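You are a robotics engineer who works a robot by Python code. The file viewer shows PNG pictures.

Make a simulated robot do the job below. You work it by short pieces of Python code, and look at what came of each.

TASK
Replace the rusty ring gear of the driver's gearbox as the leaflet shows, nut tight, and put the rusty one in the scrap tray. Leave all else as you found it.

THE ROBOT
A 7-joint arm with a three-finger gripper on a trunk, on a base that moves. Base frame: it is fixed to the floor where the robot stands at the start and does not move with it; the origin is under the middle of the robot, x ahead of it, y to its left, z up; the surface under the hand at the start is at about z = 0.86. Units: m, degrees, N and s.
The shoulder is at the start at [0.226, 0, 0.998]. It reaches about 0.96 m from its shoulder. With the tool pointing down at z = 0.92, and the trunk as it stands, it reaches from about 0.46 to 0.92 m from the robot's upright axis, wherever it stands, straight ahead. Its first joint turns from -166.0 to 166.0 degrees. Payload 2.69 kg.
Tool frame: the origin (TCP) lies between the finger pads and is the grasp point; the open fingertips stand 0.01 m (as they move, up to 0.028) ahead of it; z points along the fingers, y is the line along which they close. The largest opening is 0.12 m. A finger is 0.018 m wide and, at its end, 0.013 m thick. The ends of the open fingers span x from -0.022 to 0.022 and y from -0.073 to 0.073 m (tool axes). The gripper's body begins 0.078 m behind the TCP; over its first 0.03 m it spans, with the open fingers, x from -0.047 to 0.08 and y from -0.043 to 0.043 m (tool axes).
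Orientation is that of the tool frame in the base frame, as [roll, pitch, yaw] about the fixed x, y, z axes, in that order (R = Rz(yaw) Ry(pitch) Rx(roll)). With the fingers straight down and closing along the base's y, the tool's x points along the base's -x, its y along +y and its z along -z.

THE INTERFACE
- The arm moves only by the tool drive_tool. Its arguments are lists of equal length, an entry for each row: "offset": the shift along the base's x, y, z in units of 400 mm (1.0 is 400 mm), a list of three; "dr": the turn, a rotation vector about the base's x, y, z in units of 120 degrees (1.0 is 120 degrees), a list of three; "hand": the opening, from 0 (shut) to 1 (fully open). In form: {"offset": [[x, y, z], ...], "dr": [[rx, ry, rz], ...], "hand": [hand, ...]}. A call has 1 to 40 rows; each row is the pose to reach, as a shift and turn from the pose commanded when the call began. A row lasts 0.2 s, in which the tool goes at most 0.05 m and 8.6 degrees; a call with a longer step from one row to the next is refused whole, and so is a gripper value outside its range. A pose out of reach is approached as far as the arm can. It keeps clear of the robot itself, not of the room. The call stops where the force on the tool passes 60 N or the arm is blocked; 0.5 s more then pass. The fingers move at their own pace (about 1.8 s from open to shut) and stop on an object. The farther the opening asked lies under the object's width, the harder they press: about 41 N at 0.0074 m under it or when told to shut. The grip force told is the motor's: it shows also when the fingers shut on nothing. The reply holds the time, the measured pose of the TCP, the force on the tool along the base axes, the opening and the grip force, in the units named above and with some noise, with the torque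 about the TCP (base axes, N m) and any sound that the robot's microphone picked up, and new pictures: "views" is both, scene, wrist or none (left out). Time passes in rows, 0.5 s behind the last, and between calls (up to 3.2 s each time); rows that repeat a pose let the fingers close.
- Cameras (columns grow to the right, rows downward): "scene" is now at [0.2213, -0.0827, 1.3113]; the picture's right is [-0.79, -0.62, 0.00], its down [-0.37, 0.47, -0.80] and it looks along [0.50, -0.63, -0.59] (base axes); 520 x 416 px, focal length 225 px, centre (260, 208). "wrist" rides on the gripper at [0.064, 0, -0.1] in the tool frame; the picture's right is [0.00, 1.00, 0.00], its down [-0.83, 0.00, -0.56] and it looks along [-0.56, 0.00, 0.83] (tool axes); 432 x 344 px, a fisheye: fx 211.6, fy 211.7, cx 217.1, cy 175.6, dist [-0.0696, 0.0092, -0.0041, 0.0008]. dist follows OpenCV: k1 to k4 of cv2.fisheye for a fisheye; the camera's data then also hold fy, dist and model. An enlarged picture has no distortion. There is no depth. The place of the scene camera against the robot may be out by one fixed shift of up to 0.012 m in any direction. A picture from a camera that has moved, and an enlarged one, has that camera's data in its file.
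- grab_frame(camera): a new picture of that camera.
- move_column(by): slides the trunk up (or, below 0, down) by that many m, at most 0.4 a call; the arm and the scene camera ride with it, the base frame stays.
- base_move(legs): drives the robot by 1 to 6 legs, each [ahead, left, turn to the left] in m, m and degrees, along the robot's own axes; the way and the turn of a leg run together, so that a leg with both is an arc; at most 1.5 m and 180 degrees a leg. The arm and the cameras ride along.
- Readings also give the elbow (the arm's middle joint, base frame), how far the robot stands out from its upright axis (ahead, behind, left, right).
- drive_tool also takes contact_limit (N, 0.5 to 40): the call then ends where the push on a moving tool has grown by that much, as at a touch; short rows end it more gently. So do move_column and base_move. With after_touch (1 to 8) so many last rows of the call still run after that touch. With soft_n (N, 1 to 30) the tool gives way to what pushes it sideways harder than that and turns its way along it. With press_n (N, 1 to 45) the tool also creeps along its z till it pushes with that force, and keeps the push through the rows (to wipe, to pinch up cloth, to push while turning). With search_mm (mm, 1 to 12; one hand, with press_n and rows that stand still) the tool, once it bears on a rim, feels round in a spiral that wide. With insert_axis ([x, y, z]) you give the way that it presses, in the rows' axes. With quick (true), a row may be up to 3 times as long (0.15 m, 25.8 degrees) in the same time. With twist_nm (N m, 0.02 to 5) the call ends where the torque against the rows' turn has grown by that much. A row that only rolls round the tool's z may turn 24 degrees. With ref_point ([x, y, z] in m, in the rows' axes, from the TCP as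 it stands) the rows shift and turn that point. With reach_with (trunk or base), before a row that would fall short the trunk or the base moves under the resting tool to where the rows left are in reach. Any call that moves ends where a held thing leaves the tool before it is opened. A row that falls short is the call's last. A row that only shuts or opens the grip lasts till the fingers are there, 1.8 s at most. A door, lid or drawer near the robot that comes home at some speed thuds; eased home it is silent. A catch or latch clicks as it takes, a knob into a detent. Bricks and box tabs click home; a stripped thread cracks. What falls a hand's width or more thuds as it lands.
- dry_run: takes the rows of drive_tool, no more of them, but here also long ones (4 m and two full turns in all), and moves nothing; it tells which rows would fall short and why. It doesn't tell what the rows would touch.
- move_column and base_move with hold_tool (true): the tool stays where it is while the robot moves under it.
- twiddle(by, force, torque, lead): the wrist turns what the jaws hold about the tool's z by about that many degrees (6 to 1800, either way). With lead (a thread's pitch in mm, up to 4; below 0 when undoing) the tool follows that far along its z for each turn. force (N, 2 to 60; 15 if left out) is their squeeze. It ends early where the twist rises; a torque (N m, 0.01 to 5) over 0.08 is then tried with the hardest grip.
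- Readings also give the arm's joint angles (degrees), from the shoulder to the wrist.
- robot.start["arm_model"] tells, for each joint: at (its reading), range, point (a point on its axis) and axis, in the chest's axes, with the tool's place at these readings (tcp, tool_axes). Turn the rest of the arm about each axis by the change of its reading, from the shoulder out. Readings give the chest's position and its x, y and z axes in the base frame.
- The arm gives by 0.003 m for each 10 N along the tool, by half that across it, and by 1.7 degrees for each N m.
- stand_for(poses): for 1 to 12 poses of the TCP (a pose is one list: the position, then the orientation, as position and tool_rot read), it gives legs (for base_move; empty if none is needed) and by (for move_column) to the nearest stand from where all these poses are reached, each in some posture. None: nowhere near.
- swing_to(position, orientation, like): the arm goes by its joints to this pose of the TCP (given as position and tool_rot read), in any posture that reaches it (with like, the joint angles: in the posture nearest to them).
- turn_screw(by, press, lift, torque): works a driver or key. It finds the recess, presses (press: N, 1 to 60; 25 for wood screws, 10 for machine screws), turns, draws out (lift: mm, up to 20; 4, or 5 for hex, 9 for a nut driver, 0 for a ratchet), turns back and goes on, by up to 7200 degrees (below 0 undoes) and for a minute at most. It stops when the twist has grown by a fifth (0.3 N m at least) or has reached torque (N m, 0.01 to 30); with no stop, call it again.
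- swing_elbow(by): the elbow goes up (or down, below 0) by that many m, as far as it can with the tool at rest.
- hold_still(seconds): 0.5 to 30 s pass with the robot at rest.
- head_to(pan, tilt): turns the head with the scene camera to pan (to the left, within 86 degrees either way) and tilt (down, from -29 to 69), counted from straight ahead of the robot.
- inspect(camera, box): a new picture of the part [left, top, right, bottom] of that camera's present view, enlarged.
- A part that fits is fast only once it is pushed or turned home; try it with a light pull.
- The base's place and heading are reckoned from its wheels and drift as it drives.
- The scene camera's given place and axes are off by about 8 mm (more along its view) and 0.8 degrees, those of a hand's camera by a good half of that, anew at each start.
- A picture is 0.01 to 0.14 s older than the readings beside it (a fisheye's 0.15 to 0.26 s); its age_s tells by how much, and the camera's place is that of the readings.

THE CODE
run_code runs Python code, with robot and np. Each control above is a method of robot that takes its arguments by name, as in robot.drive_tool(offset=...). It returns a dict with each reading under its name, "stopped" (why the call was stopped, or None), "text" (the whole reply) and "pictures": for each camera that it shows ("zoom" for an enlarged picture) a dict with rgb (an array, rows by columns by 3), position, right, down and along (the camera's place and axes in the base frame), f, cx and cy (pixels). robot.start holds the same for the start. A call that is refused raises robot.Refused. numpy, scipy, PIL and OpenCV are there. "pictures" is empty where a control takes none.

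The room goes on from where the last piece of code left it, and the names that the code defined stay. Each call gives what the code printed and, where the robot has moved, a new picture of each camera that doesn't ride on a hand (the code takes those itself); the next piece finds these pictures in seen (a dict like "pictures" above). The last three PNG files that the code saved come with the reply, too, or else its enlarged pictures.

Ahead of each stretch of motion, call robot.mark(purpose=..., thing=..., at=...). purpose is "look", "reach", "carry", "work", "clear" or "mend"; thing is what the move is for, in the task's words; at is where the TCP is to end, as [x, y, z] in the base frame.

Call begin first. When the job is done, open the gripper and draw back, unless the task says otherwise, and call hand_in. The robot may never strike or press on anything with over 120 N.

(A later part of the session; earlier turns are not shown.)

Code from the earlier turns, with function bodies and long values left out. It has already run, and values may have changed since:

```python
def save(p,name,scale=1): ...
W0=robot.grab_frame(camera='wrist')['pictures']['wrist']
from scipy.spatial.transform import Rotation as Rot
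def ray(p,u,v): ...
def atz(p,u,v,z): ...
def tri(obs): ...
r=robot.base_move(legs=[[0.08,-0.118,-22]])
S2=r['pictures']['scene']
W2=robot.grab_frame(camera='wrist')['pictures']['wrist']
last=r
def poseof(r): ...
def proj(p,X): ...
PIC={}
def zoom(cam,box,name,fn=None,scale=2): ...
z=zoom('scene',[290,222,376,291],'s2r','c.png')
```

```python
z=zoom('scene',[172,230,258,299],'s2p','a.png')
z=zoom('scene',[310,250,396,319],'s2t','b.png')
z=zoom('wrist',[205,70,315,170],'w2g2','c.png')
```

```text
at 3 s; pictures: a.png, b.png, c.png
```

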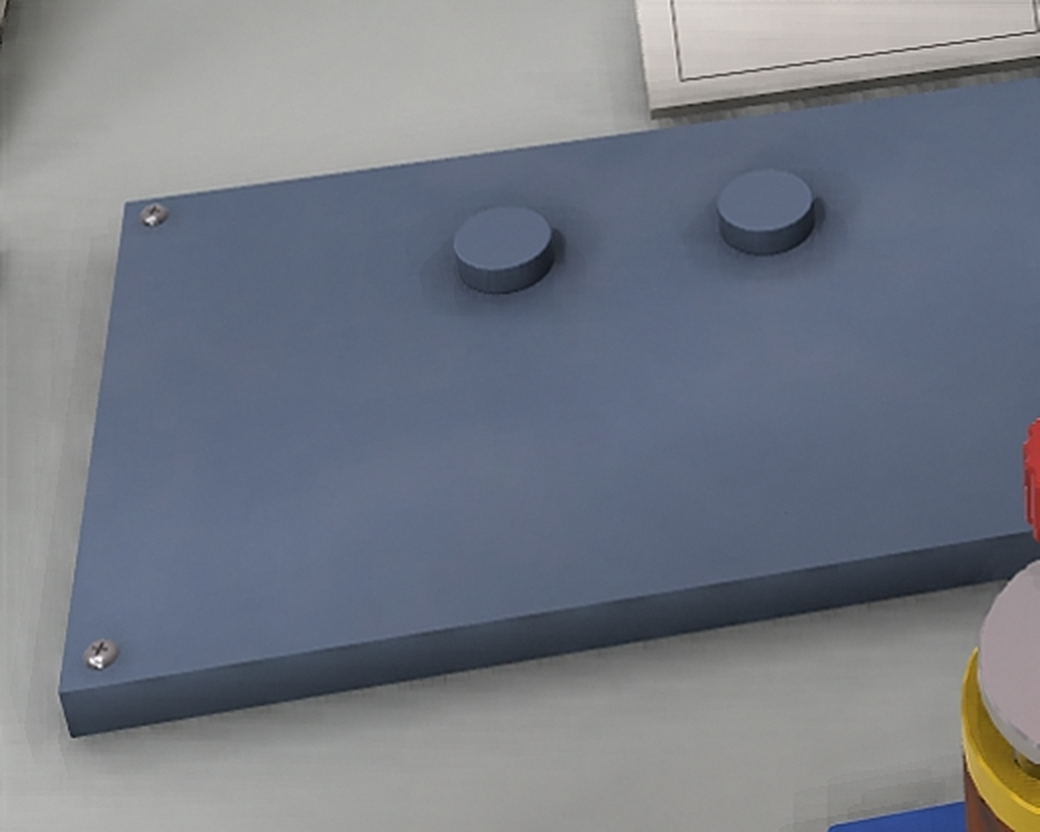

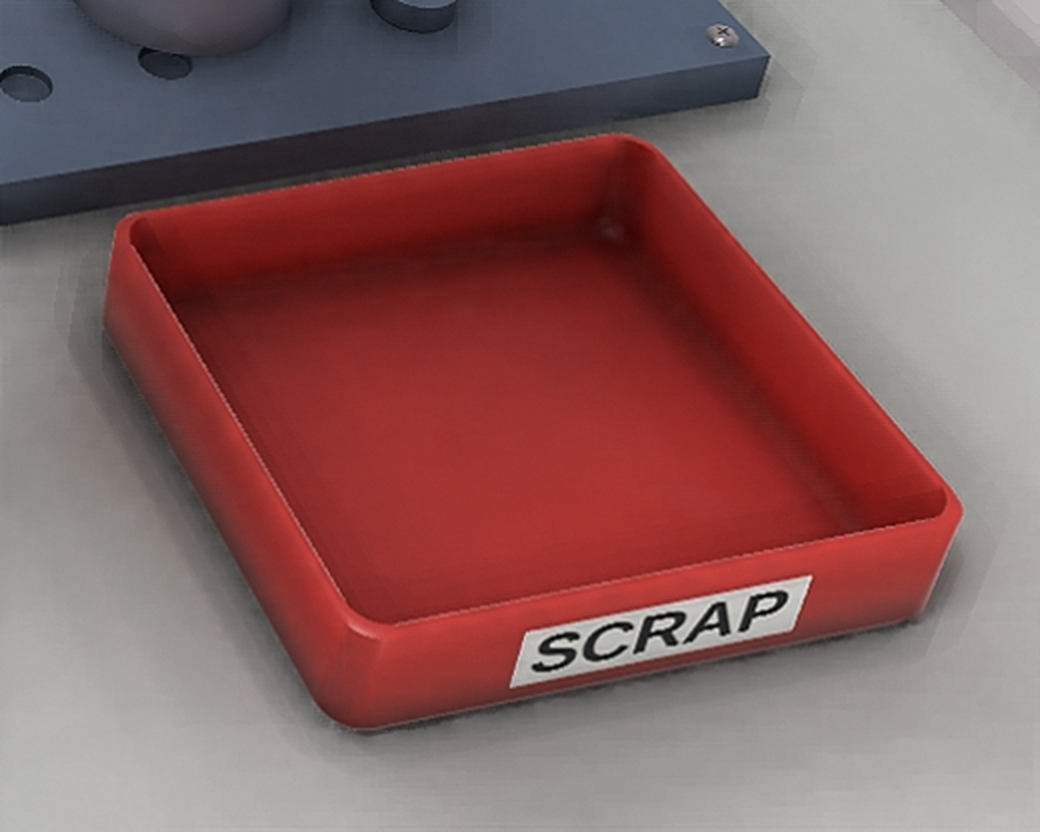

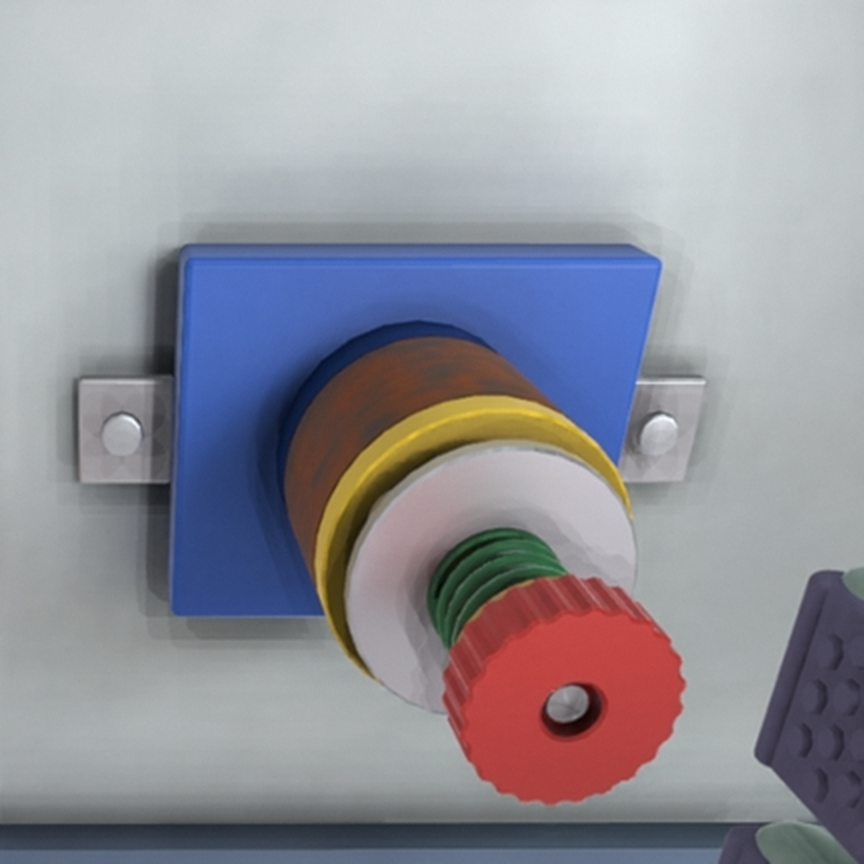

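```python
OBS={ # name: [(pic,U,V)] in 2x px
'nut':[('w2g',540,688),('s2g',522.5,112),('w2g2',574,710.5)],
'tabL':[('w2g',646,347),('s2g',241,630),('w2g2',659,434)],
'tabR':[('s2g',791,521),('w2g2',122,435.5)],
'cFL':[('w2g',648,130),('s2g',326,758),('w2g2',661,260)],
'cFR':[('w2g',62,130),('s2g',797,657),('w2g2',186,260)],
'cBR':[('w2g',44,569),('s2g',689,356),('w2g2',172,614)],
'h1':[('w2r',742.5,273),('s2r',124,443.5)],
'h2':[('w2r',563,273),('s2r',266.5,421)],
'p3':[('w2r',513,601),('s2r',217.5,171)],
'ring':[('w2r',263,522),('s2r',439,179)],
'p1':[('w2p',505,480),('s2p',503,238)],
'p2':[('w2p',228,480),('s2p',765,200)],
}
PT={}
for k,o in OBS.items():
    X,e=tri([(PIC[n],U/2,V/2) for n,U,V in o]); PT[k]=X; print(k,X,np.round(e,4))
print(np.linalg.norm(PT['cFL']-PT['cFR']),np.linalg.norm(PT['cBR']-PT['cFR']),(PT['tabL']+PT['tabR'])/2,(PT['cFL']+PT['cBR'])/2)
```

```text
nut [ 0.5466 -0.4368  1.0039] [0.002  0.0042 0.0021]
tabL [ 0.5684 -0.3799  0.8665] [0.0018 0.0039 0.0021]
tabR [ 0.5214 -0.4941  0.8708] [0.0025 0.0025]
cFL [ 0.527  -0.3773  0.8785] [0.002  0.0041 0.002 ]
cFR [ 0.4894 -0.4684  0.8824] [0.0019 0.0039 0.002 ]
cBR [ 0.562  -0.4979  0.8806] [0.0017 0.0037 0.002 ]
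h1 [ 0.6213 -0.6117  0.8796] [0.0027 0.0027]
h2 [ 0.6056 -0.6419  0.8836] [0.0026 0.0026]
p3 [ 0.6775 -0.6959  0.8878] [0.0028 0.0028]
ring [ 0.6023 -0.6861  0.9379] [0.0027 0.0027]
p1 [ 0.7973 -0.4247  0.8772] [0.0025 0.0025]
p2 [ 0.7734 -0.4855  0.877 ] [0.0027 0.0027]
0.0986713322799396 0.07841754260480974 [ 0.5449 -0.437   0.8686] [ 0.5445 -0.4376  0.8795]
at 3 s; pictures: none, as the robot has not moved
```

```python
for n in ['w2g','w2r','w2p','w2g2','s2g','s2r','s2p']:
    p=PIC[n]; print(n,p['position'],p['right'],p['along'])
def Rdown(yaw): return Rot.from_euler('xyz',[180,0,yaw],degrees=True).as_matrix()
def yawof(R): return np.degrees(np.arctan2(R[1,0],R[0,0]))%360
HAND=[1.0]
def brief(r):
    print('t',r['clock'],'pos',r['position'],'rot',r['tool_rot'],'F',r['ft_force'],'M',r['moment'],'w',r['width'],'ff',r['finger_force'],'j7',r['joint angles'][-1],'stop',r['stopped'])
    known=('clock','position','tool_rot','ft_force','moment','width','finger_force','joint angles','elbow','trunk travel','robot x','stands out','chest','head pan')
    for l in r['text'].split('\n'):
        if not l.startswith(known): print('   >',l)
def rows_to(P,Rs,H,p0=None,R0=None):
    if p0 is None: p0,R0=poseof(last)
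    off=[((np.array(p)-p0)/0.4).tolist() for p in P]
    dr=[(np.degrees(Rot.from_matrix(R@R0.T).as_rotvec())/120).tolist() for R in Rs]
    return dict(offset=off,dr=dr,hand=[float(np.clip(h,0,1)) for h in H])
def line(p,yaw=None,w=None,n=None,v=0.03,hold=0,ease=True):
    p0,R0=poseof(last); p=np.array(p,float)
    R1=Rdown(yaw) if yaw is not None else R0
    rv=Rot.from_matrix(R1@R0.T).as_rotvec()
    if n is None: n=int(max(1,np.ceil(1.5*np.linalg.norm(p-p0)/v),np.ceil(1.6*np.degrees(np.linalg.norm(rv))/8.4)))
    s=np.arange(1,n+1)/n
    if ease: s=s*s*(3-2*s)
    h1=HAND[0] if w is None else w/0.12
    P=[p0+(p-p0)*a for a in s]+[p]*hold; Rs=[Rot.from_rotvec(rv*a).as_matrix()@R0 for a in s]+[R1]*hold
    return rows_to(P,Rs,[h1]*len(P))
LOG=[]
def drive(rows,**kw):
    global last
    last=robot.drive_tool(**rows,**kw); HAND[0]=rows['hand'][-1]; LOG.append(last); brief(last); return last
robot.mark(purpose='reach',thing='nut',at=[0.546,-0.437,1.016])
drive(line([0.546,-0.437,1.06],yaw=115,w=0.06))
W3=robot.grab_frame(camera='wrist')['pictures']['wrist']; save(W3,'a.png',2)
print(last['joint angles'],last['elbow'],last['chest position'])
```

```text
w2g [ 0.4339 -0.4697  1.1803] [0.3737 0.9276 0.0001] [ 0.5156 -0.2077 -0.8312]
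w2r [ 0.4339 -0.4697  1.1803] [0.3737 0.9276 0.0001] [ 0.5156 -0.2077 -0.8312]
w2p [ 0.4339 -0.4697  1.1803] [0.3737 0.9276 0.0001] [ 0.5156 -0.2077 -0.8312]
w2g2 [ 0.4339 -0.4697  1.1803] [0.3737 0.9276 0.0001] [ 0.5156 -0.2077 -0.8312]
s2g [ 0.2902 -0.2475  1.3234] [-0.5613 -0.8276 -0.0002] [ 0.7169 -0.4861 -0.4998]
s2r [ 0.2902 -0.2475  1.3234] [-0.5613 -0.8276 -0.0002] [ 0.7169 -0.4861 -0.4998]
s2p [ 0.2902 -0.2475  1.3234] [-0.5613 -0.8276 -0.0002] [ 0.7169 -0.4861 -0.4998]
t 5.4 pos [0.5461, -0.4376, 1.0586] rot [-179.8, 0.1, 114.9] F [0.0, -0.3, 0.5] M [0.01, -0.05, -0.01] w 0.0601 ff 0.1 j7 143.6 stop None
   > joints allow a turn about the tool's z of: [30.0, -320.0]
[-44.7, 109.8, 55.2, 110.8, 56.5, 112.3, 143.6] [0.5832, -0.11, 1.138] [0.1713, -0.1741, 0.998]
at 5 s; pictures: scene, a.png
```

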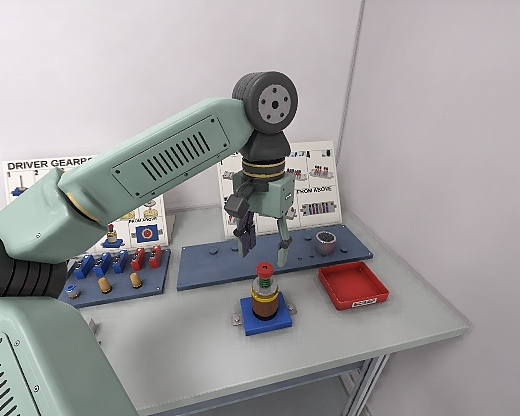

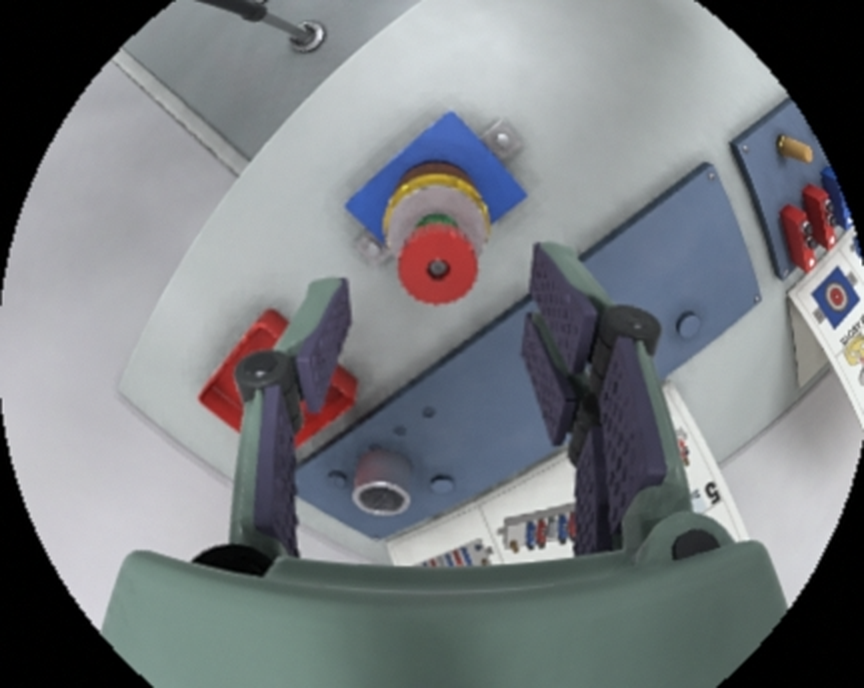

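```python
z=zoom('wrist',[165,50,275,160],'w3g','a.png')
z=zoom('wrist',[155,185,245,275],'w3r','b.png')
z=zoom('wrist',[310,70,400,180],'w3p','c.png')
print(z['position'],z['right'],z['along'],z['tp'],z['tR'])
```

```text
[ 0.5165 -0.378   1.1603] [ 0.9038  0.428  -0.0015] [ 0.2368 -0.5032 -0.831 ] [ 0.5461 -0.4376  1.0586] [[-0.421   0.907  -0.0024]
 [ 0.907   0.421  -0.0031]
 [-0.0017 -0.0035 -1.    ]]
at 5 s; pictures: a.png, b.png, c.png
```

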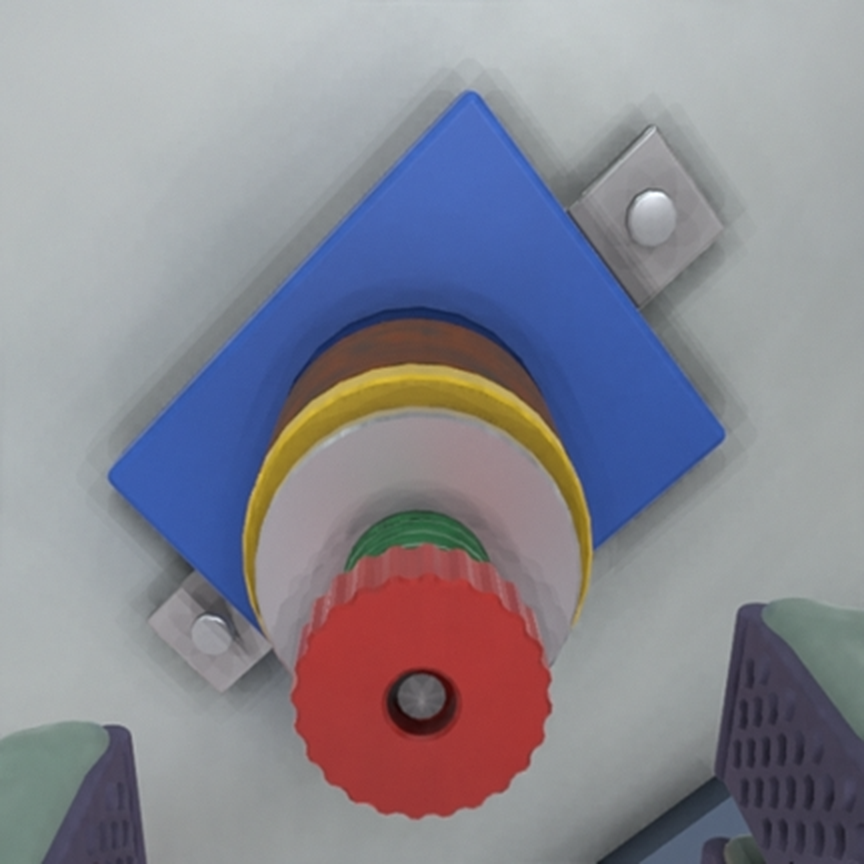

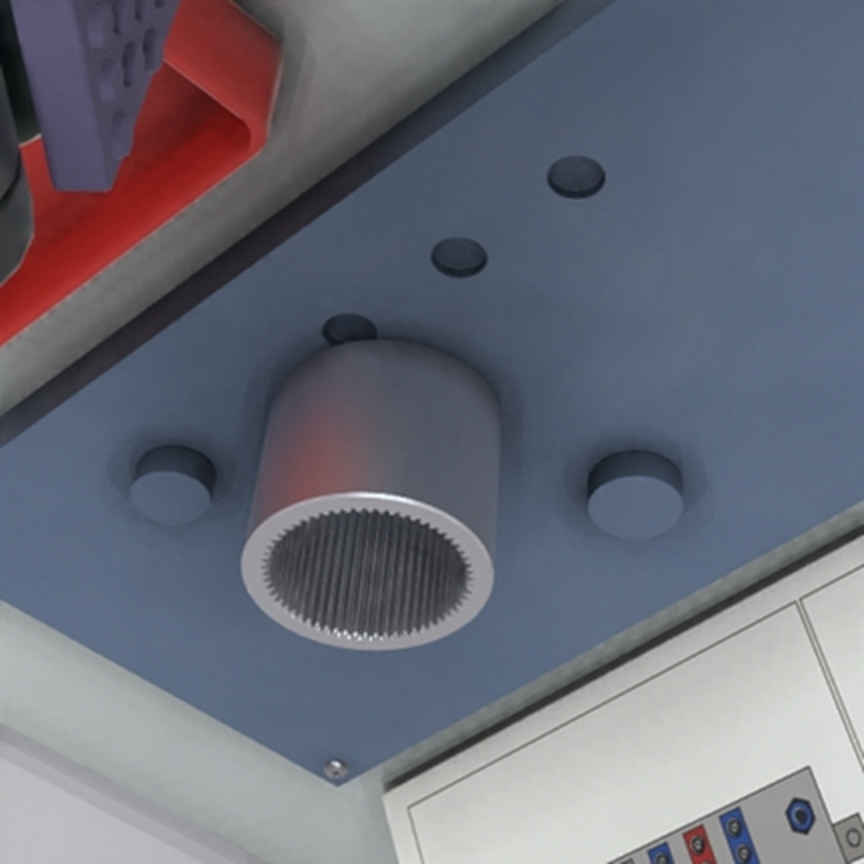

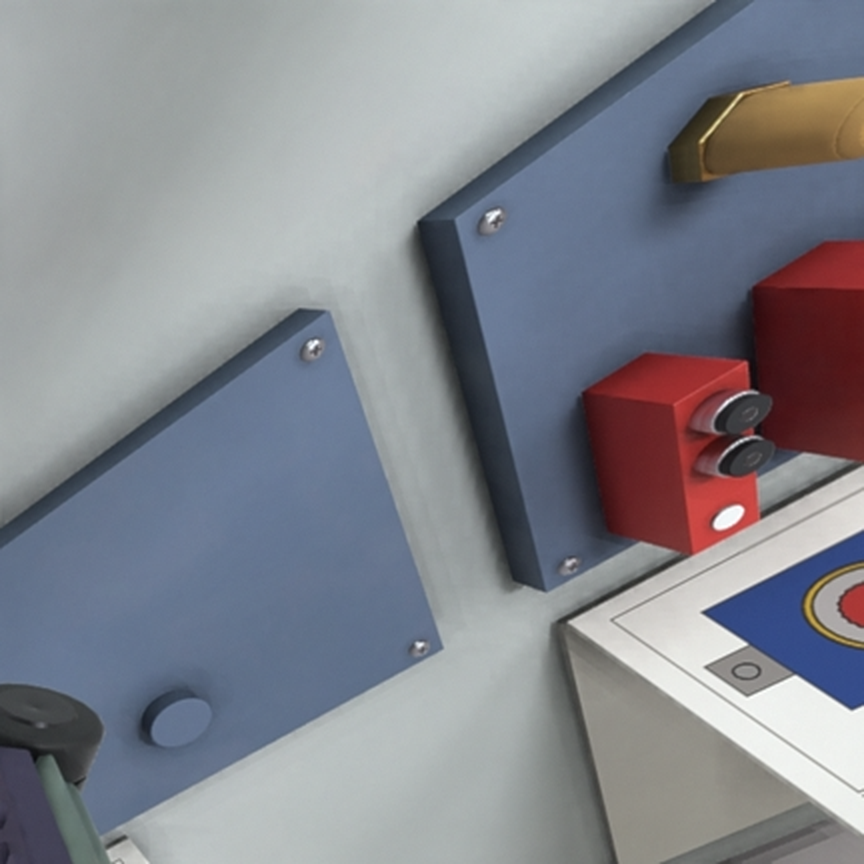

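```python
z=zoom('wrist',[140,100,310,230],'w3f','a.png')
z=zoom('scene',[222,220,308,289],'s3f','b.png'); print(z['position'],z['right'],z['along'])
z=zoom('scene',[105,190,175,246],'lf','c.png')
```

```text
[ 0.29   -0.2477  1.3242] [-0.5616 -0.8274  0.    ] [ 0.7168 -0.4865 -0.4995]
at 5 s; pictures: a.png, b.png, c.png
```

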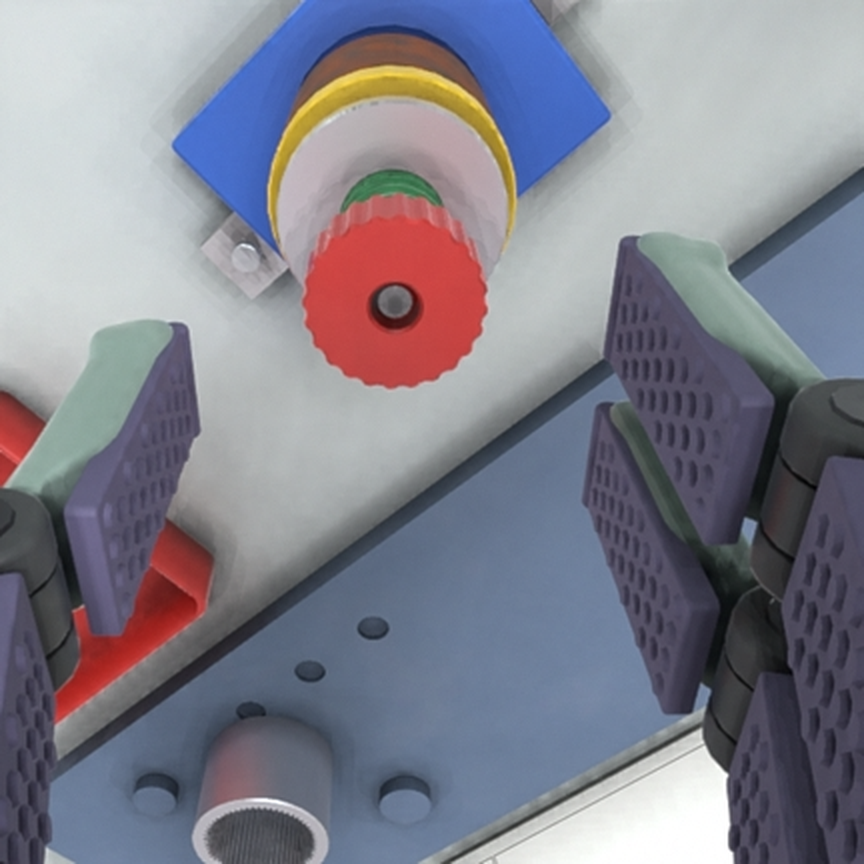

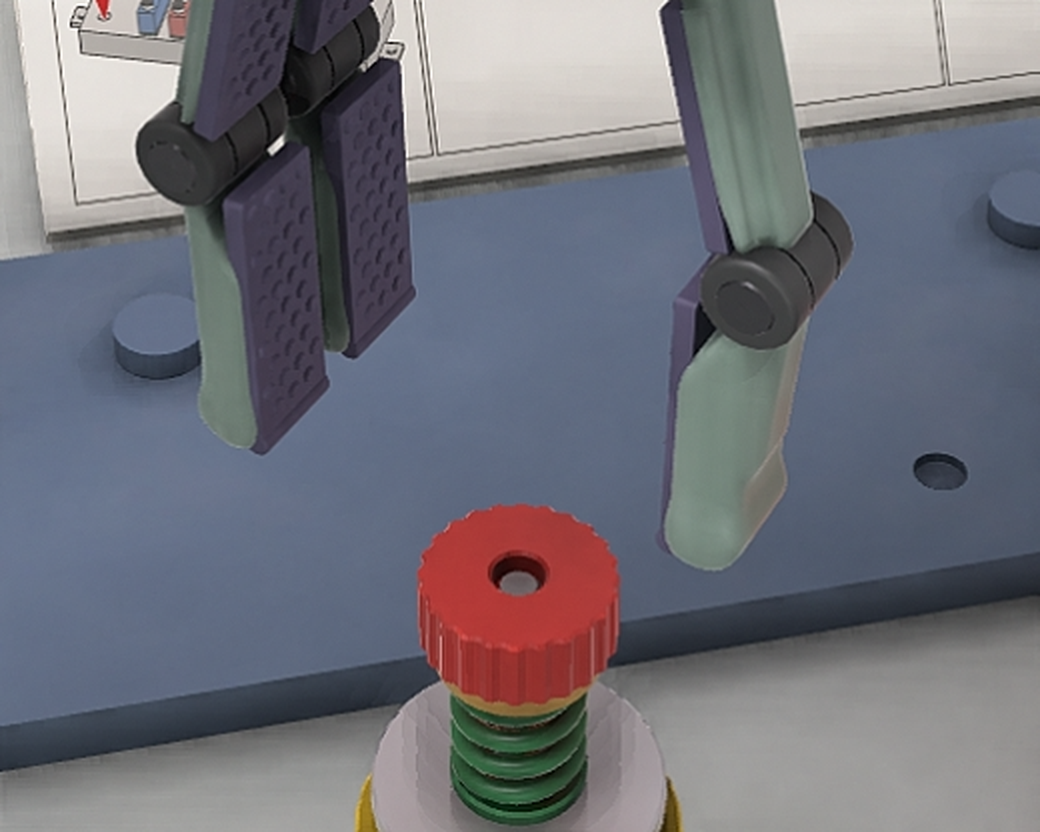

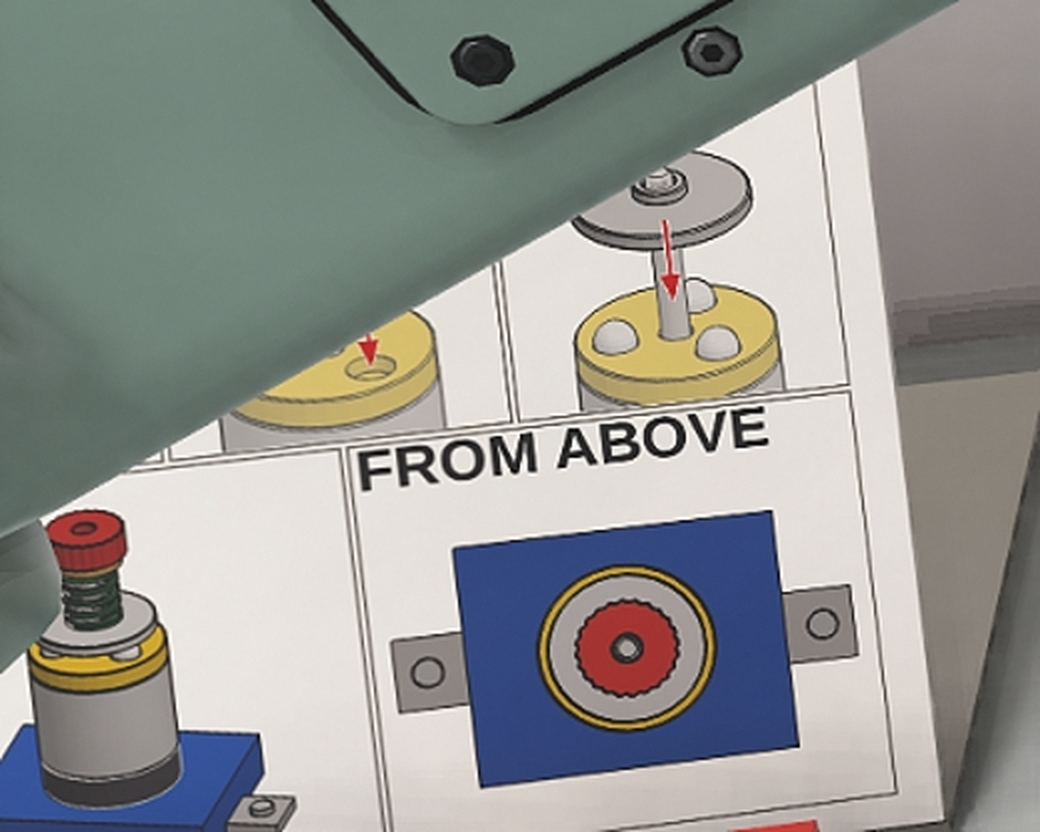

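```python
from scipy.optimize import least_squares
def add(k,*o): OBS.setdefault(k,[]).extend(o)
add('nut',('w3g',423,704),('w3f',395,307),('s3f',519,570))
add('tabL',('w3g',653,218)); add('tabR',('w3g',211,635)); add('cFL',('w3g',472,92)); add('cFR',('w3g',110,477))
add('h1',('w3r',576,177),('w3f',373,628),('s3f',940,471)); add('h2',('w3r',459,257),('w3f',310,671))
add('p3',('w3r',635,507)); add('ring',('w3r',367,573)); add('p1',('w3p',181,723))
add('p4',('w3r',171,498),('s2r',657,319))
add('sFL',('w3p',314,349),('s2p',100,653)); add('sBL',('w3p',420,648),('s2p',153,214))
add('bFL',('w3p',329,311),('s2p',61,691)); add('bBL',('w3p',442,649),('s2p',125,203))
FOBS=[ # pic,U,V,x,side,width
('w3f',187,324,.009,-1,.0601),('w3f',200,431,-.009,-1,.0601),('w3f',621,239,.022,1,.0601),('w3f',604,357,.004,1,.0601),('w3f',597,406,-.004,1,.0601),('w3f',583,503,-.022,1,.0601),
('s3f',263,453,.022,1,.0601),('s3f',329,386,.004,1,.0601),('s3f',354,357,-.004,1,.0601),('s3f',415,294,-.022,1,.0601),('s3f',658,541,.009,-1,.0601),
('w2g',833,518,.022,1,.1199),('w2g',764,742,.004,1,.1199),('w2p',624,26,-.004,1,.1199),('w2p',563,222,-.022,1,.1199),('w2r',217,183,-.009,-1,.1199),('s2r',571,163,-.009,-1,.1199),('s2r',636,239,.009,-1,.1199)]
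Wp0=np.array([0.064,0,-0.1]); a=np.arctan2(0.5575,0.8302)
WR0=np.array([[0,1,0],[-np.cos(a),0,-np.sin(a)],[-np.sin(a),0,np.cos(a)]]) # rows: right,down,along in tool
def camR(p): 
    R=np.array([p['right'],p['down'],p['along']],float); U,_,Vt=np.linalg.svd(R); return U@Vt
Sp0=np.array(PIC['s2g']['position']); SR0=camR(PIC['s2g'])
def posekey(p): return tuple(np.round(p['tp'],5))
def BA(verbose=True,sp=0.0003,sr=0.07):
    names=list(OBS); keys=sorted({posekey(PIC[n]) for o in OBS.values() for n,_,_ in o}|{posekey(PIC[o[0]]) for o in FOBS})
    ws=sorted({o[5] for o in FOBS})
    x0=np.r_[np.zeros(12),np.zeros(6*len(keys)),np.full(len(ws),0.02),0,0,np.concatenate([PT[k] if k in PT else tri([(PIC[n],U/2,V/2) for n,U,V in OBS[k]])[0] for k in names])]
    i1=12+6*len(keys); i2=i1+len(ws)+2
    def tool(x,p):
        i=12+6*keys.index(posekey(p)); return p['tp']+x[i:i+3],Rot.from_rotvec(x[i+3:i+6]).as_matrix()@p['tR']
    def cam(x,p):
        if p['cam']=='wrist':
            tp,tR=tool(x,p); return tp+tR@(Wp0+x[:3]),Rot.from_rotvec(x[3:6]).as_matrix()@WR0@tR.T
        return Sp0+x[6:9],Rot.from_rotvec(x[9:12]).as_matrix()@SR0
    def pr(x,p,X):
        o,R=cam(x,p); c=R@(X-o); return np.array([p['f']*c[0]/c[2]+p['cx'],p['f']*c[1]/c[2]+p['cy']])*2
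    def res(x,lab=False):
        r=[];L=[]
        for j,k in enumerate(names):
            for n,U,V in OBS[k]: r+=list((pr(x,PIC[n],x[i2+3*j:i2+3*j+3])-[U,V])/1.5);L.append((k,n))
        for n,U,V,fx,s,w in FOBS:
            tp,tR=tool(x,PIC[n]); c=0 if abs(fx)<0.01 and s<0 else np.sign(fx)*0.013
            X=tp+tR@np.array([c+(fx-c)*(1+x[i2-1]),s*(w/2+x[i2-2]),x[i1+ws.index(w)]]); r+=list((pr(x,PIC[n],X)-[U,V])/3);L.append(('f%.3f'%fx,n))
        if lab: return L,np.array(r).reshape(-1,2)
        r+=list(x[:3]/0.004)+list(x[3:6]/np.radians(0.5))+list(x[6:9]/0.01)+list(x[9:12]/np.radians(0.8))
        for i in range(len(keys)): r+=list(x[12+6*i:15+6*i]/sp)+list(x[15+6*i:18+6*i]/np.radians(sr))
        r+=[x[i2-2]/0.001,x[i2-1]/0.1]
        return np.array(r)
    s=least_squares(res,x0,x_scale=0.001,loss='soft_l1',f_scale=2); x=s.x
    sd=np.sqrt(np.diag(np.linalg.inv(s.jac.T@s.jac)))
    global Wp,WR,Sp,SR
    Wp=Wp0+x[:3]; WR=Rot.from_rotvec(x[3:6]).as_matrix()@WR0; Sp=Sp0+x[6:9]; SR=Rot.from_rotvec(x[9:12]).as_matrix()@SR0
    for j,k in enumerate(names): PT[k]=x[i2+3*j:i2+3*j+3].copy()
    if verbose:
        print('cost',s.cost,len(s.fun),'wrist',x[:3],np.degrees(x[3:6]),sd[:3],np.degrees(sd[3:6])); print('scene',x[6:9],np.degrees(x[9:12]))
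        print('tips',dict(zip(ws,x[i1:i2-2].round(4))),sd[i1:i2-2],x[i2-2:i2])
        print('poses',np.c_[x[12:i1].reshape(-1,6)[:,:3]*1000,np.degrees(x[12:i1].reshape(-1,6)[:,3:])].round(2))
        for j,k in enumerate(names): print(k,PT[k],sd[i2+3*j:i2+3*j+3])
        L,r=res(x,True); print([(l,e.round(1).tolist()) for l,e in zip(L,r) if np.abs(e).max()>1.5])
BA()
```

```text
cost 52.25844010927709 170 wrist [ 0.0019 -0.0027 -0.0005] [ 0.3046 -0.4004  0.0513] [0.0005 0.0005 0.0037] [0.18   0.1731 0.1048]
scene [-0.0088 -0.0034 -0.0035] [-0.4323  0.2259 -0.4489]
tips {0.0601: np.float64(0.0264), 0.1199: np.float64(0.0093)} [0.0038 0.0038] [0.0007 0.0054]
poses [[-0.03  0.1  -0.17  0.04  0.01 -0.2 ]
 [ 0.04 -0.1   0.17 -0.05  0.01  0.23]]
nut [ 0.5468 -0.4393  1.0022] [0.0004 0.0003 0.0038]
tabL [ 0.5703 -0.3818  0.8639] [0.0007 0.0008 0.0042]
tabR [ 0.5227 -0.4979  0.8642] [0.0006 0.0006 0.0042]
cFL [ 0.5286 -0.3789  0.875 ] [0.0006 0.0007 0.0041]
cFR [ 0.4911 -0.4713  0.8748] [0.0006 0.0006 0.0041]
cBR [ 0.5644 -0.5014  0.876 ] [0.0008 0.0006 0.0043]
h1 [ 0.6249 -0.6184  0.8729] [0.0011 0.0013 0.0045]
h2 [ 0.6109 -0.6517  0.8735] [0.0012 0.0015 0.0046]
p3 [ 0.6802 -0.7026  0.8839] [0.0018 0.0021 0.0048]
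ring [ 0.6156 -0.7089  0.9179] [0.0014 0.002  0.0045]
p1 [ 0.7954 -0.4275  0.8807] [0.0021 0.0011 0.0046]
p2 [ 0.7714 -0.488   0.8802] [0.002  0.0011 0.0046]
p4 [ 0.5756 -0.7493  0.8829] [0.0013 0.0023 0.0047]
sFL [ 0.7309 -0.3058  0.8707] [0.0019 0.0013 0.0044]
sBL [ 0.8682 -0.3614  0.8693] [0.0042 0.0015 0.0051]
bFL [ 0.7263 -0.2961  0.8699] [0.0019 0.0013 0.0044]
bBL [ 0.881  -0.3575  0.8661] [0.0043 0.0015 0.0052]
[(('nut', 's2g'), [-2.3, 1.8]), (('cFL', 'w3g'), [-1.6, 0.5]), (('cFR', 's2g'), [-0.3, 2.3]), (('cFR', 'w3g'), [-1.8, 2.3]), (('h1', 's3f'), [1.9, -1.9]), (('f0.022', 's3f'), [2.9, -0.7]), (('f0.004', 's3f'), [2.0, -0.8]), (('f-0.004', 's3f'), [2.6, -0.4]), (('f-0.022', 's3f'), [1.6, 0.1]), (('f0.009', 's3f'), [2.0, -0.4]), (('f-0.009', 'w2r'), [0.4, -1.6]), (('f0.009', 's2r'), [-1.6, -1.3])]
at 5 s; pictures: none, as the robot has not moved
```

```python
def toolfromcam(p):
    tR=camR(p).T@WR0; return np.array(p['position'])-tR@Wp0,tR
for n in ['w2g','w3g']:
    p=PIC[n]; tp,tR=toolfromcam(p); print(n,p['tR'].T@(tp-p['tp'])*1000,np.degrees(Rot.from_matrix(p['tR'].T@tR).as_rotvec()))
tp,tR=toolfromcam(W0); p0,R0=poseof(robot.start); print('w0',R0.T@(tp-p0)*1000,np.degrees(Rot.from_matrix(R0.T@tR).as_rotvec()))
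for i in range(3):
    g=robot.grab_frame(camera='wrist'); print(g['pictures']['wrist']['position'],g['pictures']['wrist']['right'],g['text'][:200])
bak={n:(p['tp'],p['tR']) for n,p in PIC.items()}
T2=toolfromcam(PIC['w2g']);T3=toolfromcam(PIC['w3g'])
for n,p in PIC.items():
    p['tp'],p['tR']=T2 if n[1]=='2' else T3
BA()
for n,p in PIC.items(): p['tp'],p['tR']=bak[n]
```

```text
w2g [2.1376 0.71   0.0196] [-0.0025  0.2106 -0.1585]
w3g [ 2.6838 -1.4262 -1.5954] [-0.1112  0.1925 -0.4395]
w0 [1.3087 0.9842 0.6693] [ 0.0779  0.062  -0.2869]
[ 0.5165 -0.378   1.1603] [ 0.9038  0.428  -0.0015] taken
[ 0.5165 -0.378   1.1603] [ 0.9038  0.428  -0.0015] taken
[ 0.5165 -0.378   1.1603] [ 0.9038  0.428  -0.0015] taken
cost 49.623791041100304 170 wrist [ 0.0024 -0.0027 -0.0005] [ 0.6019 -0.4116  0.0322] [0.0005 0.0005 0.0037] [0.1823 0.1747 0.1025]
scene [-0.012  -0.0036 -0.0035] [-0.5611  0.5181 -0.3672]
tips {0.0601: np.float64(0.0257), 0.1199: np.float64(0.0087)} [0.0038 0.0038] [0.0006 0.0057]
poses [[-0.04  0.24  0.27  0.04 -0.04 -0.08]
 [ 0.05 -0.24 -0.27 -0.02  0.04  0.09]]
nut [ 0.5446 -0.4376  1.0039] [0.0004 0.0004 0.0039]
tabL [ 0.5681 -0.3801  0.866 ] [0.0007 0.0008 0.0042]
tabR [ 0.5212 -0.4961  0.8665] [0.0006 0.0007 0.0042]
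cFL [ 0.5265 -0.3774  0.8769] [0.0006 0.0007 0.0042]
cFR [ 0.4896 -0.4697  0.877 ] [0.0006 0.0006 0.0042]
cBR [ 0.5627 -0.4994  0.8782] [0.0008 0.0007 0.0043]
h1 [ 0.6235 -0.6155  0.8756] [0.0011 0.0012 0.0045]
h2 [ 0.6096 -0.6487  0.8762] [0.0011 0.0014 0.0045]
p3 [ 0.6788 -0.699   0.8867] [0.0017 0.002  0.0047]
ring [ 0.6144 -0.7054  0.9206] [0.0013 0.0018 0.0045]
p1 [ 0.793  -0.4246  0.883 ] [0.0021 0.001  0.0046]
p2 [ 0.7691 -0.485   0.8827] [0.002  0.001  0.0046]
p4 [ 0.575  -0.7461  0.8855] [0.0012 0.0023 0.0047]
sFL [ 0.7276 -0.3035  0.8735] [0.0019 0.0013 0.0045]
sBL [ 0.8647 -0.3582  0.8725] [0.0041 0.0014 0.0052]
bFL [ 0.7229 -0.2939  0.8728] [0.0018 0.0013 0.0045]
bBL [ 0.8774 -0.3543  0.8693] [0.0042 0.0014 0.0052]
[(('nut', 's2g'), [-2.2, 1.9]), (('cFR', 's2g'), [-0.3, 2.0]), (('cFR', 'w3g'), [-1.4, 2.6]), (('h1', 's3f'), [2.0, -2.0]), (('f0.022', 's3f'), [2.7, -0.9]), (('f0.004', 's3f'), [2.0, -0.9]), (('f-0.004', 's3f'), [2.5, -0.5]), (('f-0.022', 's3f'), [1.7, 0.1]), (('f0.009', 's3f'), [2.0, -0.6]), (('f0.009', 's2r'), [-1.8, -1.1])]
at 5 s; pictures: none, as the robot has not moved
```

```python
BA(False)
Wp[2]-=0.0006; Sp[2]-=0.0  # note: z gauge checked by touch later
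Wp[2]+=0.0006
def cal(p):
    q=dict(p)
    if p['cam']=='wrist': o=p['tp']+p['tR']@Wp; R=WR@p['tR'].T
    else:
        o=np.array(p['position'])+(Sp-Sp0); R=SR@SR0.T@camR(p)
    q['position']=o; q['right'],q['down'],q['along']=R; return q
def atvert(p,U,V,xy,rad=0):
    o,d=ray(p,U/2,V/2); h=np.hypot(*d[:2]); t=((np.array(xy)-o[:2])@d[:2]/h-rad)/h; return o[2]+t*d[2]
G=PT['nut'][:2].copy(); q=cal(PIC['s2g'])
for n,u0,u1,vs in [('nut',438,607,(178,224)),('washer',459,586,(233,)),('spring',464,580,(324,)),('plate',399,647,(383,400)),('cage',385,661,(436,467)),('ring',392,654,(611,)),('collar',396,650,(655,))]:
    rad=0.02
    for it in range(5):
        z=atvert(q,522,vs[0],G,rad); dep=(np.r_[G,z]-q['position'])@q['along']; rad=(u1-u0)/4/q['f']*dep
    print(n,'dia %.1f'%(rad*2000),[round(atvert(q,522,v,G,rad),4) for v in vs])
print('axis tilt',(PT['tabL']+PT['tabR'])/2,(PT['cFL']+PT['cBR'])/2,PT['nut'])
q=cal(PIC['s2p']); 
print('bench',atvert(q,72,737,PT['bFL'][:2]),PT['bFL'],'ped',atvert(q,503,293,PT['p1'][:2],0.011),PT['p1'], np.linalg.norm(atz(q,454/2,243/2,PT['p1'][2])-atz(q,552/2,233/2,PT['p1'][2])))
q=cal(PIC['s2g']); print('bench at fixture',atvert(q,331,810,PT['cFL'][:2]))
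q=cal(PIC['w3r']); print('ring dia',np.linalg.norm(atz(q,241/2,570/2,PT['ring'][2])-atz(q,494/2,574/2,PT['ring'][2])))
```

```text
nut dia 32.5 [np.float64(1.0021), np.float64(0.9902)]
washer dia 24.9 [np.float64(0.9837)]
spring dia 23.4 [np.float64(0.9578)]
plate dia 50.2 [np.float64(0.9568), np.float64(0.952)]
cage dia 56.5 [np.float64(0.9456), np.float64(0.9365)]
ring dia 56.7 [np.float64(0.8921)]
collar dia 55.8 [np.float64(0.8769)]
axis tilt [ 0.5465 -0.4398  0.8641] [ 0.5465 -0.4401  0.8755] [ 0.5468 -0.4393  1.0022]
bench 0.8561314292443329 [ 0.7263 -0.2961  0.8699] ped 0.8722536170137282 [ 0.7954 -0.4275  0.8807] 0.02394485785554897
bench at fixture 0.8575327223848316
ring dia 0.05646221447071025
at 5 s; pictures: none, as the robot has not moved
```

```python
drive(line([0.5468,-0.4393,1.0185],yaw=115,w=0.044,n=5))
z=zoom('wrist',[160,100,280,220],'w4g','a.png')
z=zoom('scene',[222,245,308,314],'s4f','b.png')
def camdiff(p):
    tp,tR=toolfromcam(p); print('cam-tool',(p['tR'].T@(tp-p['tp'])*1000).round(2),np.degrees(Rot.from_matrix(p['tR'].T@tR).as_rotvec()).round(2))
camdiff(PIC['w4g'])
```

```text
t 7.0 pos [0.5472, -0.4382, 1.0194] rot [179.7, -0.1, 115.0] F [0.2, -0.5, 0.0] M [0.02, 0.02, 0.02] w 0.0438 ff 0.0 j7 142.9 stop None
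   > joints allow a turn about the tool's z of: [30.0, -320.0]
cam-tool [ 2.24 -1.09  0.19] [ 0.09  0.25 -0.34]
at 7 s; pictures: scene, a.png, b.png
```

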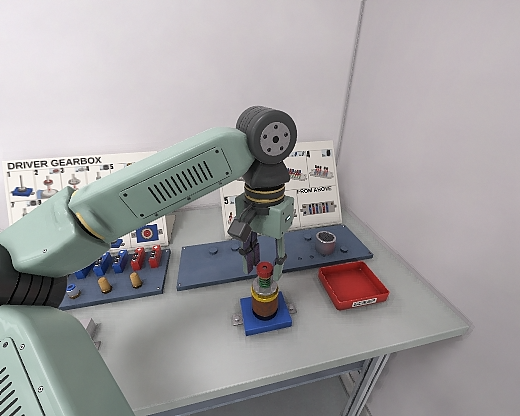

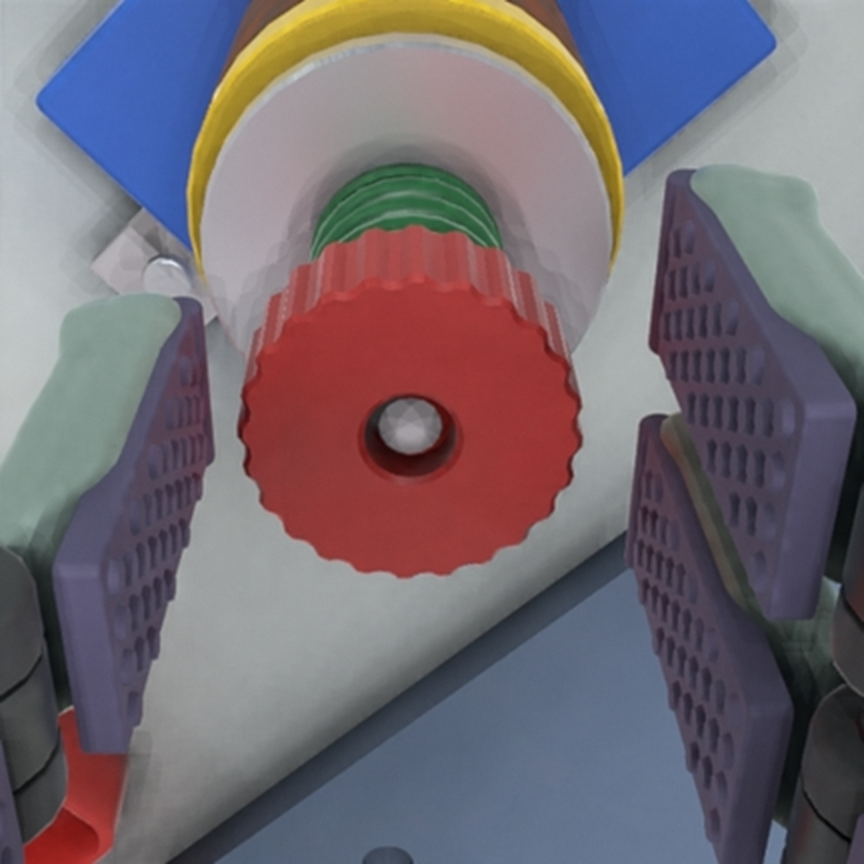

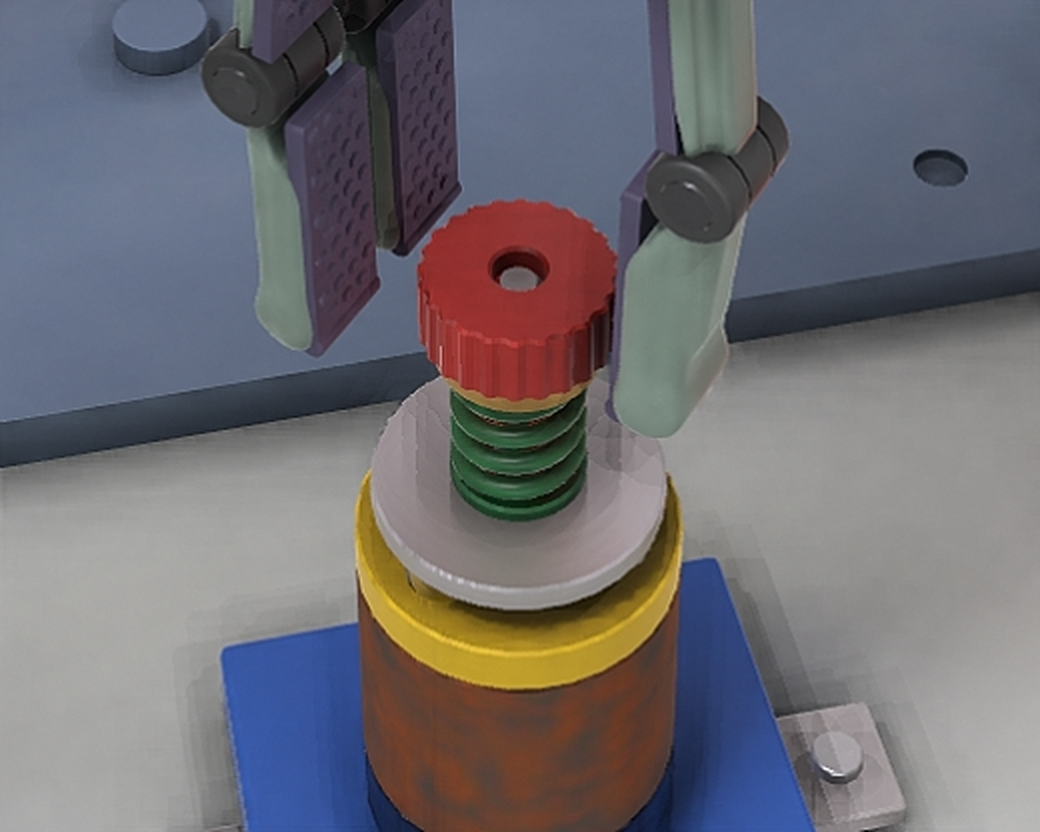

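```python
add('nut',('w4g',410.5,438),('s4f',519,265)); add('cFR',('w4g',38,101)); add('h1',('s4f',940,167)); add('cBL',('w4g',775,42),('s4f',223,650),('w3g',724,434),('s2g',273,436),('w3f',610,117))
add('cBR',('s4f',718,559)); add('tabR',('s4f',838,754))
FOBS+=[('w4g',201,299,.009,-1,.0438),('w4g',214,458,-.009,-1,.0438),('w4g',669,173,.022,1,.0438),('w4g',649,346,.004,1,.0438),('w4g',640,418,-.004,1,.0438),('w4g',624,560,-.022,1,.0438),
('s4f',317,356,.022,1,.0438),('s4f',381,287,.004,1,.0438),('s4f',403,255,-.004,1,.0438),('s4f',463,191,-.022,1,.0438),('s4f',607,412,.009,-1,.0438)]
BA(sp=0.001,sr=0.2)
for n in ['w2g','w3g','w4g']: camdiff(PIC[n])
q=cal(PIC['w4g']); X=atz(q,410.5/2,438/2,PT['nut'][2]); print('nut in tool',q['tR'].T@(X-q['tp']))
```

```text
cost 57.00946156670898 220 wrist [ 0.0015 -0.0027 -0.0007] [ 0.1603 -0.4109  0.0714] [0.0005 0.0006 0.0038] [0.2534 0.2341 0.1016]
scene [-0.0064 -0.0065 -0.0047] [-0.3136  0.2998 -0.5744]
tips {0.0438: np.float64(0.0273), 0.0601: np.float64(0.0258), 0.1199: np.float64(0.0091)} [0.0039 0.0039 0.0038] [0.0005 0.0007]
poses [[ 0.26  0.93 -0.1   0.12 -0.06 -0.26]
 [-0.46 -0.49  0.47  0.03  0.02  0.39]
 [ 0.25 -0.31 -0.32 -0.17  0.11 -0.06]]
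nut [ 0.5458 -0.4388  1.0045] [0.0007 0.0007 0.004 ]
tabL [ 0.5689 -0.3816  0.868 ] [0.001  0.0011 0.0044]
tabR [ 0.5222 -0.4964  0.8672] [0.001  0.0011 0.0044]
cFL [ 0.5277 -0.3788  0.879 ] [0.0009 0.001  0.0043]
cFR [ 0.4909 -0.4701  0.878 ] [0.0009 0.0009 0.0044]
cBR [ 0.5637 -0.5001  0.878 ] [0.001  0.0011 0.0045]
h1 [ 0.624  -0.6163  0.8746] [0.0015 0.0018 0.0048]
h2 [ 0.6102 -0.6496  0.8748] [0.0015 0.0021 0.0049]
p3 [ 0.6797 -0.7009  0.884 ] [0.0022 0.0028 0.0053]
ring [ 0.6153 -0.7071  0.9182] [0.0017 0.0026 0.0049]
p1 [ 0.7917 -0.4268  0.8838] [0.0025 0.0014 0.0049]
p2 [ 0.7679 -0.4868  0.8833] [0.0024 0.0015 0.0049]
p4 [ 0.5755 -0.7469  0.8835] [0.0017 0.003  0.0051]
sFL [ 0.7259 -0.3065  0.8764] [0.0022 0.0016 0.0047]
sBL [ 0.8587 -0.3607  0.8766] [0.0043 0.0018 0.0054]
bFL [ 0.7214 -0.2969  0.8757] [0.0021 0.0016 0.0047]
bBL [ 0.8711 -0.3569  0.8735] [0.0045 0.0019 0.0055]
cBL [ 0.6    -0.408   0.8789] [0.0011 0.001  0.0044]
[(('nut', 's2g'), [-2.6, 1.1]), (('nut', 's4f'), [-0.4, 1.7]), (('cFR', 's2g'), [-0.6, 2.7]), (('cFR', 'w3g'), [-1.4, 1.6]), (('h1', 's3f'), [1.3, -1.7]), (('f0.022', 's3f'), [2.8, -0.2]), (('f0.004', 's3f'), [2.0, -0.4]), (('f-0.004', 's3f'), [2.7, -0.3]), (('f-0.022', 's3f'), [1.7, -0.0]), (('f0.009', 's3f'), [2.8, -0.1]), (('f-0.009', 'w2r'), [0.5, -1.7]), (('f0.009', 's2r'), [-1.7, -0.9])]
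cam-tool [2.14 0.71 0.02] [-0.    0.21 -0.16]
cam-tool [ 2.68 -1.43 -1.6 ] [-0.11  0.19 -0.44]
cam-tool [ 2.24 -1.09  0.19] [ 0.09  0.25 -0.34]
nut in tool [ 0.0003 -0.0017  0.0149]
at 7 s; pictures: none, as the robot has not moved
```

```python
def shift(d,w=None,n=2,hold=0,dyaw=0,ease=False):
    # pure relative move from the commanded pose
    s=np.arange(1,n+1)/n
    if ease: s=s*s*(3-2*s)
    s=np.r_[s,np.ones(hold)]
    h=HAND[0] if w is None else w/0.12
    return dict(offset=[(np.array(d)*a/0.4).tolist() for a in s],dr=[[0,0,dyaw*a/120] for a in s],hand=[h]*len(s))
p,R=poseof(last)
drive(shift(R@np.array([0.0003,-0.0016,-0.0005]),w=0.022,n=1,hold=4))
z=zoom('wrist',[160,100,280,220],'w5g','a.png'); camdiff(z)
```

```text
t 8.3 pos [0.5435, -0.438, 1.0205] rot [180.0, -0.3, 114.9] F [-4.0, -0.7, 0.7] M [-0.02, 0.0, 0.01] w 0.0303 ff 40.4 j7 142.7 stop None
   > mean force: [-3.57, -1.68, 0.1]
   > joints allow a turn about the tool's z of: [30.0, -320.0]
cam-tool [-0.82 -0.63  1.1 ] [ 0.   -0.02 -0.23]
at 8 s; pictures: scene, a.png
```

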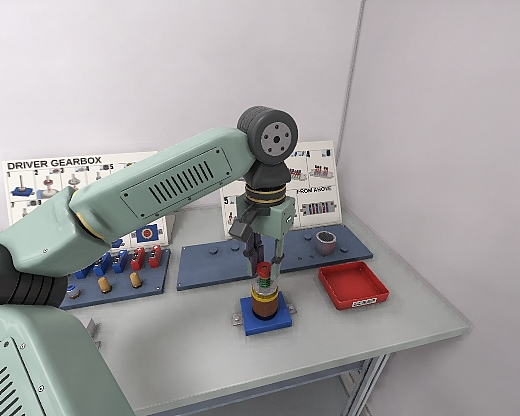

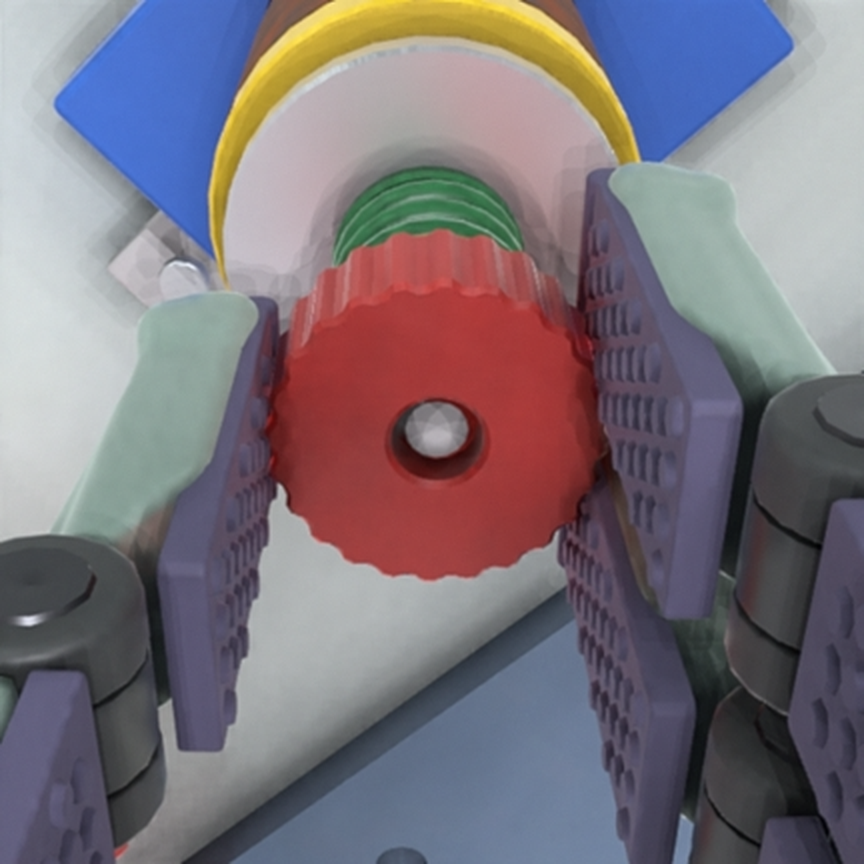

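```python
robot.mark(purpose='work',thing='nut',at=[0.5455,-0.439,1.019])
p,R=poseof(last)
drive(shift(R@np.array([0,-0.0006,0]),n=3,dyaw=9,hold=0),twist_nm=1.2)
z=zoom('wrist',[160,100,280,220],'w6g','a.png'); camdiff(z)
```

```text
t 9.4 pos [0.5442, -0.4405, 1.0191] rot [179.8, -0.3, 123.4] F [-1.2, -2.5, -1.2] M [-0.02, 0.0, -0.24] w 0.0297 ff 38.3 j7 135.0 stop None
   > joints allow a turn about the tool's z of: [40.0, -310.0]
cam-tool [2.13 0.33 1.04] [ 0.05 -0.   -0.37]
at 9 s; pictures: scene, a.png
```

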